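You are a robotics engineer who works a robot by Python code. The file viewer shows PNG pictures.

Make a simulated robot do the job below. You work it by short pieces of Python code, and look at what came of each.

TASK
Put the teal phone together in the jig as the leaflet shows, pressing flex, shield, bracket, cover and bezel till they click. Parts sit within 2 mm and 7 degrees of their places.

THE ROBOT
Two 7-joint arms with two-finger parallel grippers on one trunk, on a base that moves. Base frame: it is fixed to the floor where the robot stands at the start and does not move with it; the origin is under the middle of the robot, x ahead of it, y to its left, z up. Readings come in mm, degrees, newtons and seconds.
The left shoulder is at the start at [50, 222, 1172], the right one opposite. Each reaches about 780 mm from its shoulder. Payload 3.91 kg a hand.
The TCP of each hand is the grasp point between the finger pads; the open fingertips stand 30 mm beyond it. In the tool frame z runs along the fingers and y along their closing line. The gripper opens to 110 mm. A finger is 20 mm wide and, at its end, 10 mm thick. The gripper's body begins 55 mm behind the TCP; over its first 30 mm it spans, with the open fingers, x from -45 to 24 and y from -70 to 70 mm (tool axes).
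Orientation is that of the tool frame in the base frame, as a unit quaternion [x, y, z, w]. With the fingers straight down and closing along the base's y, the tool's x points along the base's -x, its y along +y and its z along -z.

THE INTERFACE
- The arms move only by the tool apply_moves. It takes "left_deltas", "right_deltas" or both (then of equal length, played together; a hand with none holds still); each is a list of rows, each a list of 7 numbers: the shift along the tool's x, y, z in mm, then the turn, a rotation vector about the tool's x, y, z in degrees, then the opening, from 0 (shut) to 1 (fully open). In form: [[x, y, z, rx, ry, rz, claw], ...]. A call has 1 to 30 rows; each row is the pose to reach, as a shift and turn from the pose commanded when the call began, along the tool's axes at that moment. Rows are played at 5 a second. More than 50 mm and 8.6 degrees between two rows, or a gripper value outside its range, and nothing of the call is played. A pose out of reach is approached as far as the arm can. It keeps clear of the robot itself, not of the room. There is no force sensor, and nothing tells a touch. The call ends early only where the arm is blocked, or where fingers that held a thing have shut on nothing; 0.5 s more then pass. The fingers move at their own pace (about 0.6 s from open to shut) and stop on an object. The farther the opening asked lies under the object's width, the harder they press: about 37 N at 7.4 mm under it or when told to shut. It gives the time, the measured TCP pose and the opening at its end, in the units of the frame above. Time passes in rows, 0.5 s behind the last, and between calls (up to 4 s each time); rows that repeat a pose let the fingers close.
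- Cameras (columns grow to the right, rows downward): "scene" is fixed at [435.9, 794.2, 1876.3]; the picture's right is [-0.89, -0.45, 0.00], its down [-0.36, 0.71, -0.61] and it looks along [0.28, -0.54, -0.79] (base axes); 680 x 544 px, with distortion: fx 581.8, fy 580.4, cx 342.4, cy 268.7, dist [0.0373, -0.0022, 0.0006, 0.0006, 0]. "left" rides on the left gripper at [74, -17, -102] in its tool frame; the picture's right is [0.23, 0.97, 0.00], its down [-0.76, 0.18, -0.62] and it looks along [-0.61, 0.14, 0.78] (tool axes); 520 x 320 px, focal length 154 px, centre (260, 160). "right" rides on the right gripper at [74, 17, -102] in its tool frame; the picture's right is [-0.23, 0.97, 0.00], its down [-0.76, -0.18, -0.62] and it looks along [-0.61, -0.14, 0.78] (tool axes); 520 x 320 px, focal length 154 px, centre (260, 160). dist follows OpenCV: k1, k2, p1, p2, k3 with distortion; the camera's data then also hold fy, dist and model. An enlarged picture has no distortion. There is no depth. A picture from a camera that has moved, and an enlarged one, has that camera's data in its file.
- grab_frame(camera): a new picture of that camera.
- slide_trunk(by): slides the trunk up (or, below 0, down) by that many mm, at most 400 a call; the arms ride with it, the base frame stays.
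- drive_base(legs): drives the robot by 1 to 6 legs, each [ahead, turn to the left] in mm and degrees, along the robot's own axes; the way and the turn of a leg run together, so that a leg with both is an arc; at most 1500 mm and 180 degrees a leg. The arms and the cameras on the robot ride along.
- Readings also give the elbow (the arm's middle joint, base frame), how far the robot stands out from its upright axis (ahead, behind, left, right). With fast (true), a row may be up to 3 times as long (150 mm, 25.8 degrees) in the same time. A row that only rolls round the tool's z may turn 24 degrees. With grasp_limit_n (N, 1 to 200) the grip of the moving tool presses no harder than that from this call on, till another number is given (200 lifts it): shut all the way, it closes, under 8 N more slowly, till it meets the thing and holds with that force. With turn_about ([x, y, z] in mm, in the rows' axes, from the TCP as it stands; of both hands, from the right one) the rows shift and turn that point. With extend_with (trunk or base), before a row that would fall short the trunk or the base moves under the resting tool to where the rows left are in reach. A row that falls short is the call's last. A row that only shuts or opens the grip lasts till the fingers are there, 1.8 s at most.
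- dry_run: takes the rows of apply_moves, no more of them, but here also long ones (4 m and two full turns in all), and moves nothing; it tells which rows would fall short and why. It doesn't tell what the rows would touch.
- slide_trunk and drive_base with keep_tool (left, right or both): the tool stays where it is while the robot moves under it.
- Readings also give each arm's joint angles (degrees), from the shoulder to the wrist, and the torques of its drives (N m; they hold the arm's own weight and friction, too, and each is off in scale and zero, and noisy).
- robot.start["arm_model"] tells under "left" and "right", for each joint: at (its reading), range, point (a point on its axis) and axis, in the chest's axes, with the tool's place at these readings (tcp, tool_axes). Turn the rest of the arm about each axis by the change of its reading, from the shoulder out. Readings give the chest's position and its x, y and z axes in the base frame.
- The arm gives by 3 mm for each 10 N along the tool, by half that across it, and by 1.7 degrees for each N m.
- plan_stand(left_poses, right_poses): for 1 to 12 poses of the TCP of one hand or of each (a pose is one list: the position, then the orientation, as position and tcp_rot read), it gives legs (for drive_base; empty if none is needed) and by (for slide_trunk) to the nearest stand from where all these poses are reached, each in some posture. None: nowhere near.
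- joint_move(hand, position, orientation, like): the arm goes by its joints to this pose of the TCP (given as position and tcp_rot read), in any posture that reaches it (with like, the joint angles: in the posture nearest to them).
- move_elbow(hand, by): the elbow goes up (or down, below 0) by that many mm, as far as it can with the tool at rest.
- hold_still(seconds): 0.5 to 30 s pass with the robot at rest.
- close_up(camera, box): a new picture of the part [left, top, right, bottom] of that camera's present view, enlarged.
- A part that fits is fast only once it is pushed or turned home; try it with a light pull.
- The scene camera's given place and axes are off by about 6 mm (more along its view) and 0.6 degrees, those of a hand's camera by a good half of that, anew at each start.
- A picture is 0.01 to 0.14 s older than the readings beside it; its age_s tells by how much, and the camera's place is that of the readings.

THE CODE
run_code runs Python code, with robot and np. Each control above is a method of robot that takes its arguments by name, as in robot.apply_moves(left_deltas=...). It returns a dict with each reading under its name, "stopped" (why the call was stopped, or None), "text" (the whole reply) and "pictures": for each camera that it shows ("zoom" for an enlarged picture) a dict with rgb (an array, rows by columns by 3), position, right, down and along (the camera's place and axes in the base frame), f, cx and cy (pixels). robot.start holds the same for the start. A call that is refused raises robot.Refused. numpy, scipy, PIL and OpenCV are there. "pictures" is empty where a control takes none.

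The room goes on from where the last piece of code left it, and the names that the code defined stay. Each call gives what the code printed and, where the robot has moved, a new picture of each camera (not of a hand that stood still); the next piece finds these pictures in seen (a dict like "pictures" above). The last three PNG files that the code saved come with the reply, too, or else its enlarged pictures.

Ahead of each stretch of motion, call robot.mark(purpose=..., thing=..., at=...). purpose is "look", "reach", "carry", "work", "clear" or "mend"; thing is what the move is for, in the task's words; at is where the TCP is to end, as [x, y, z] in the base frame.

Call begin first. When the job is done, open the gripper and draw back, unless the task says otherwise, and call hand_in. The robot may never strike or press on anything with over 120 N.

Request:
begin()

```text
The code runs in /workdir/runs/start0.
clock: 0.0
left_position: [299.3, 163.6, 1216.4]
left_tcp_rot: [0.0, 1.0, 0.0, 0.0]
left_gripper_width: 110.0
left_joint angles: [124.0, 46.0, -78.9, 115.2, 128.6, -109.7, 78.6]
left_joint torques: [7.33, -3.2, 5.43, -2.1, 0.02, 0.01, -0.03]
left_elbow: [230.6, 424.8, 1299.7]
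right_position: [327.3, -100.1, 1228.2]
right_tcp_rot: [-0.001, 1.0, 0.0, 0.0]
right_gripper_width: 110.1
right_joint angles: [113.8, 29.8, -67.9, 104.5, -58.6, 115.2, -94.0]
right_joint torques: [9.62, 0.59, 2.85, -2.53, 0.1, 0.04, 0.02]
right_elbow: [291.0, -356.7, 1287.0]
trunk travel left (down, up): [-414.0, 69.0]
robot x, y, heading: [3.9, 0.9, -0.0]
stands out: [373.0, 293.0, 486.0, 420.0]
chest position: [-0.3, -0.1, 1171.6]
chest axes: [[1.0, 0.0, 0.0], [0.0, 1.0, 0.0], [0.0, 0.0, 1.0]]
at 0 s; pictures: scene, right, left
```

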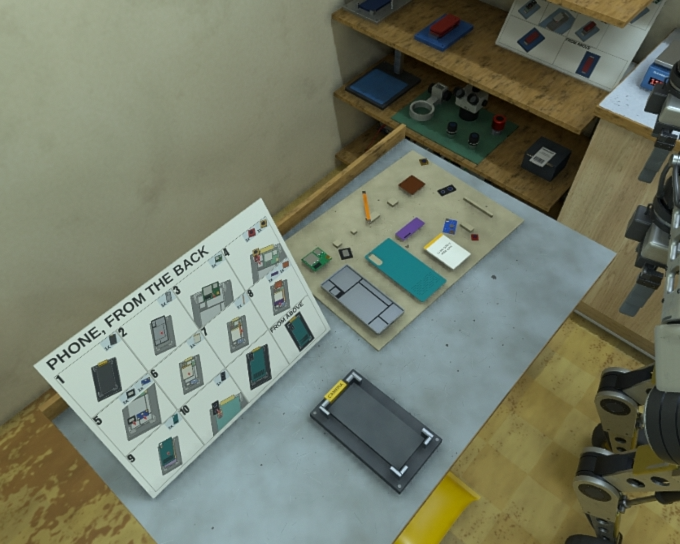

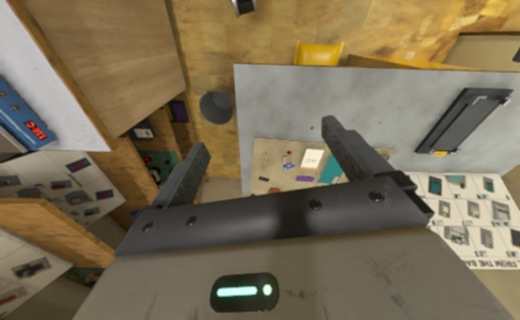

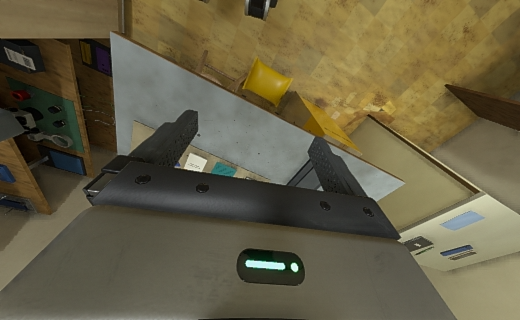

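```python
from PIL import Image
import cv2, json
def zoom(cam, box, name=None):
    r = robot.close_up(camera=cam, box=box)
    p = r['pictures']['zoom']
    if name: Image.fromarray(p['rgb']).save(name)
    return p
p=zoom('scene',[20,190,340,500],'a.png'); print(p['rgb'].shape, {k:v for k,v in p.items() if k!='rgb'})
p=zoom('scene',[280,130,540,360],'b.png')
p=zoom('scene',[295,360,455,500],'c.png')
print(robot.start.keys())
print(robot.start['arm_model'])
```

```text
(545, 680, 3) {'position': array([ 435.9,  794.2, 1876.3]), 'right': array([-0.8912, -0.4536,  0.    ]), 'down': array([-0.36  ,  0.7073, -0.6084]), 'along': array([ 0.2759, -0.5422, -0.7936]), 'f': 1025.9, 'cx': 606.4, 'cy': 138.9, 'age_s': 0.055}
dict_keys(['stopped', 'text', 'clock', 'left_position', 'left_tcp_rot', 'left_gripper_width', 'left_joint angles', 'left_joint torques', 'left_elbow', 'right_position', 'right_tcp_rot', 'right_gripper_width', 'right_joint angles', 'right_joint torques', 'right_elbow', 'trunk travel left (down, up)', 'robot x, y, heading', 'stands out', 'chest position', 'chest axes', 'pictures', 'arm_model'])
{'left': {'at': [123.98, 46.01, -78.91, 115.17, 128.63, -109.71, 78.57], 'range': [[-66.0, 170.0], [-23.0, 147.0], [-147.0, 147.0], [2.0, 144.0], [-164.0, 164.0], [-115.0, 115.0], [-172.0, 172.0]], 'point': [[50.0, 157.8, 0.0], [50.0, 222.2, 0.0], [101.4, 286.5, 34.7], [231.0, 422.7, 126.6], [262.7, 344.9, 169.3], [299.5, 164.2, 235.2], [299.4, 164.2, 180.2]], 'axis': [[0.0, -1.0, 0.0], [-0.5589, 0.0, 0.8293], [-0.5759, -0.7195, -0.3881], [0.6632, -0.1336, -0.7364], [-0.1877, 0.9228, -0.3364], [-0.98, -0.1988, 0.0012], [0.0014, -0.0006, 1.0]], 'slides': [False, False, False, False, False, False, False], 'tcp': [299.2, 164.3, 45.2], 'tool_axes': [[-1.0, -0.0006, 0.0014], [-0.0006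, 1.0, 0.0006], [-0.0014, 0.0006, -1.0]]}, 'right': {'at': [113.77, 29.83, -67.89, 104.53, -58.61, 115.16, -93.96], 'range': [[-66.0, 170.0], [-23.0, 147.0], [-147.0, 147.0], [2.0, 144.0], [-164.0, 164.0], [-115.0, 115.0], [-172.0, 172.0]], 'point': [[50.0, -157.8, 0.0], [50.0, -222.2, 0.0], [120.9, -266.7, 31.2], [291.7, -354.2, 114.6], [314.1, -276.6, 163.3], [326.3, -99.8, 246.6], [326.3, -99.8, 191.6]], 'axis': [[0.0, -1.0, 0.0], [0.403, 0.0, -0.9152], [0.7939, -0.4975, 0.3496], [-0.5447, -0.3265, 0.7725], [0.0623, 0.9028, 0.4255], [-0.9976, 0.0689, -0.0001], [0.0001, 0.0004, -1.0]], 'slides': [False, False, False, False, False, False, False], 'tcp': [326.4, -99.7, 56.6], 'tool_axes': [[-1.0, -0.0002, -0.0001], [-0.0002, 1.0, 0.0004], [0.0001, 0.0004, -1.0]]}}
at 0 s; pictures: a.png, b.png, c.png
```

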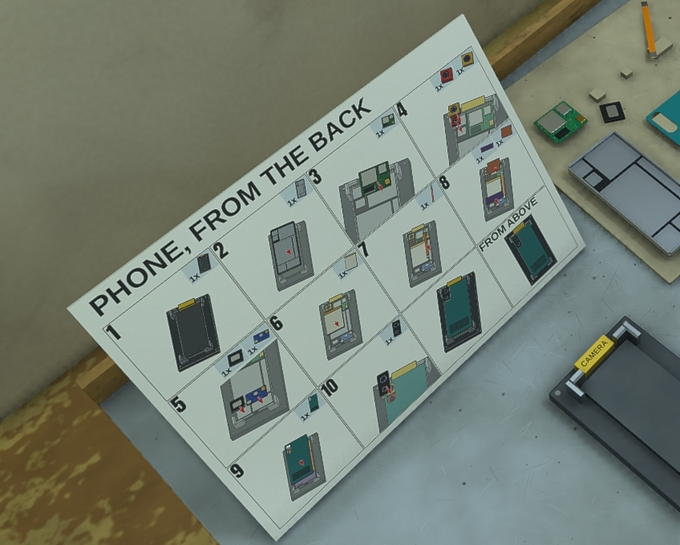

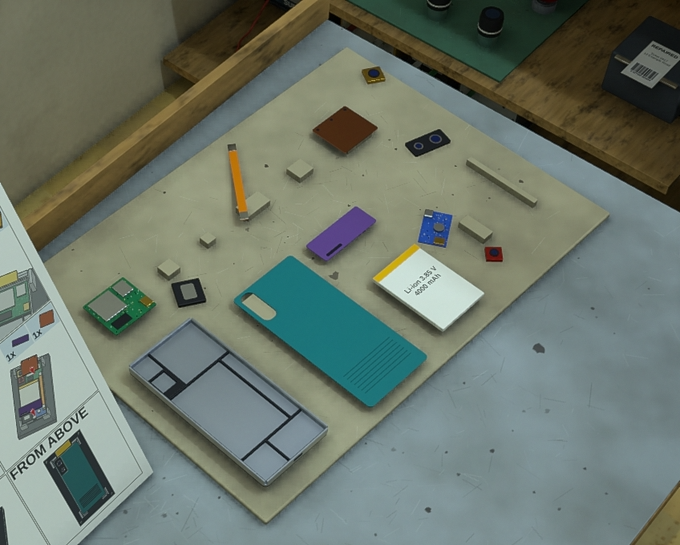

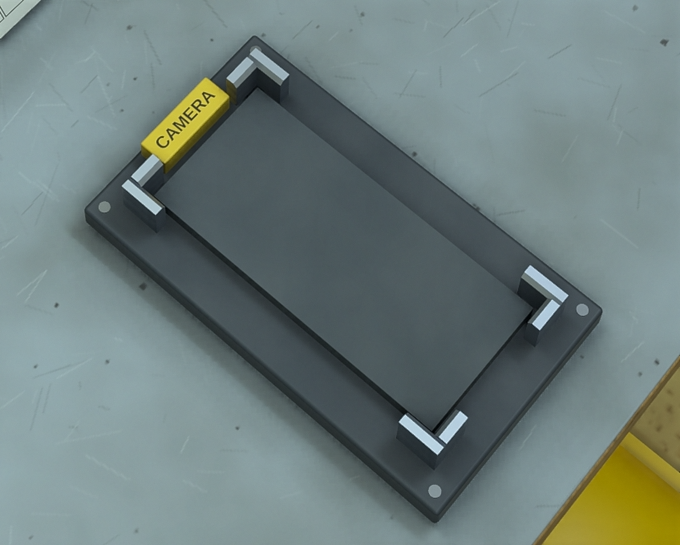

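```python
S0=robot.start['pictures']['scene']; print({k:v for k,v in S0.items() if k!='rgb'})
def mosaic(cam, box, F, w=108, h=86):
    # undistorted virtual picture with focal F
    tiles=[]
    x0,y0,x1,y1=box
    xs=np.arange(x0,x1-8,w-12); ys=np.arange(y0,y1-8,h-10)
    for y in ys:
        for x in xs:
            xx=min(x,680-w); yy=min(y,544-h)
            tiles.append(zoom(cam,[int(xx),int(yy),int(xx+w),int(yy+h)]))
    ext=np.array([[(0-t['cx'])/t['f'],(0-t['cy'])/t['f'],(t['rgb'].shape[1]-t['cx'])/t['f'],(t['rgb'].shape[0]-t['cy'])/t['f']] for t in tiles])
    cx=-ext[:,0].min()*F; cy=-ext[:,1].min()*F
    W=int(ext[:,2].max()*F+cx); H=int(ext[:,3].max()*F+cy)
    acc=np.zeros((H,W,3),np.float32); wt=np.zeros((H,W),np.float32)
    for t in tiles:
        s=F/t['f']
        M=np.array([[s,0,cx-s*t['cx']],[0,s,cy-s*t['cy']]])
        hh,ww=t['rgb'].shape[:2]
        m=np.minimum.outer(np.minimum(np.arange(hh),np.arange(hh)[::-1]),np.minimum(np.arange(ww),np.arange(ww)[::-1])).clip(0,30).astype(np.float32)
        mw=cv2.warpAffine(m,M,(W,H))
        acc+=cv2.warpAffine(t['rgb'].astype(np.float32),M,(W,H),flags=cv2.INTER_CUBIC)*mw[...,None]; wt+=mw
    out=dict(tiles[0]); out.update(rgb=(acc/np.maximum(wt,1e-6)[...,None]).clip(0,255).astype(np.uint8),f=F,cx=cx,cy=cy)
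    return out
ML=mosaic('scene',[25,190,340,505],3500)
print(ML['rgb'].shape)
Image.fromarray(ML['rgb']).save('ML.png')
```

```text
{'position': array([ 435.9,  794.2, 1876.3]), 'right': array([-0.8912, -0.4536,  0.    ]), 'down': array([-0.36  ,  0.7073, -0.6084]), 'along': array([ 0.2759, -0.5422, -0.7936]), 'f': 581.8, 'cx': 342.4, 'cy': 268.7, 'fy': 580.4, 'dist': array([ 0.0373, -0.0022,  0.0006,  0.0006,  0.    ]), 'model': 'radial', 'age_s': 0.055}
(2124, 2366, 3)
at 0 s; pictures: none, as the robot has not moved
```

View /workdir/runs/start0/ML.png

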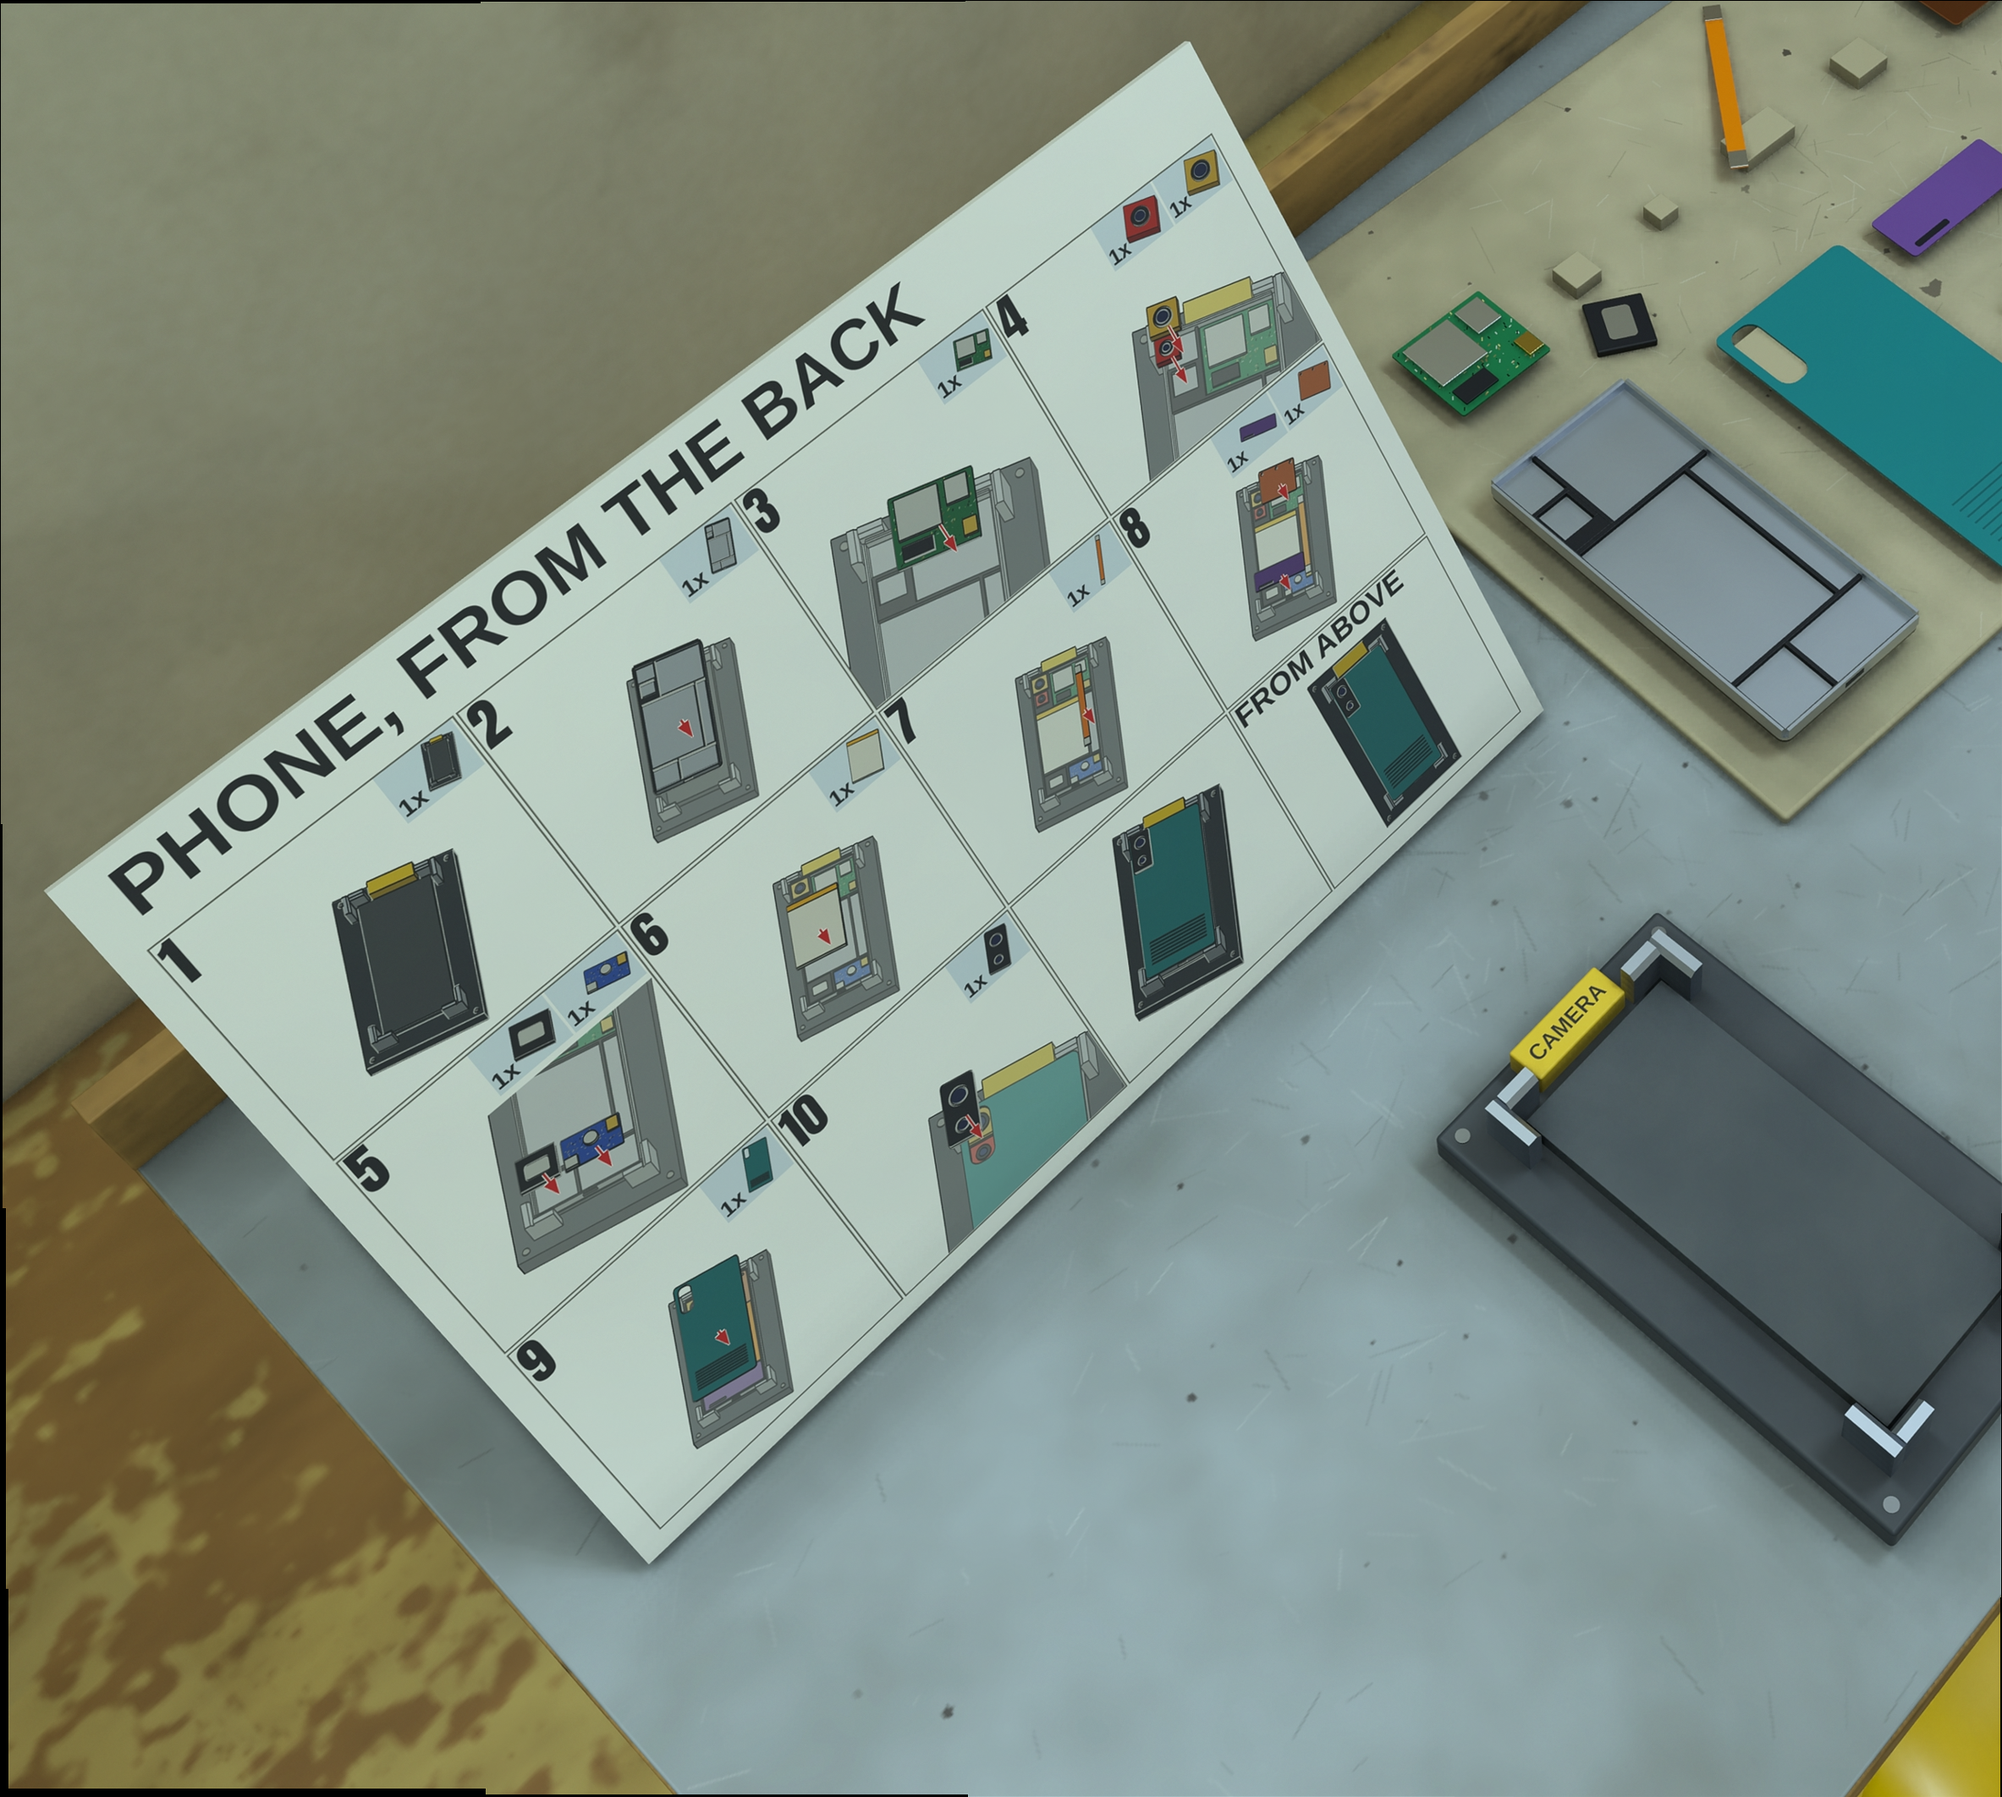

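```python
s=2366/2027
src=np.float32([[46,903],[1204,42],[1563,720],[657,1583]])*s
W,H=3000,2100
Hm=cv2.getPerspectiveTransform(src,np.float32([[0,0],[W,0],[W,H],[0,H]]))
LF=cv2.warpPerspective(ML['rgb'],Hm,(W,H),flags=cv2.INTER_CUBIC)
Image.fromarray(LF[200:1500,:1550]).save('L1.png')
Image.fromarray(LF[200:1500,1450:]).save('L2.png')
Image.fromarray(LF[1400:,:]).save('L3.png')
MM=mosaic('scene',[285,140,530,355],3500)
Image.fromarray(MM['rgb']).save('MM.png'); print(MM['rgb'].shape)
```

```text
(1435, 1796, 3)
at 0 s; pictures: L1.png, L2.png, MM.png
```

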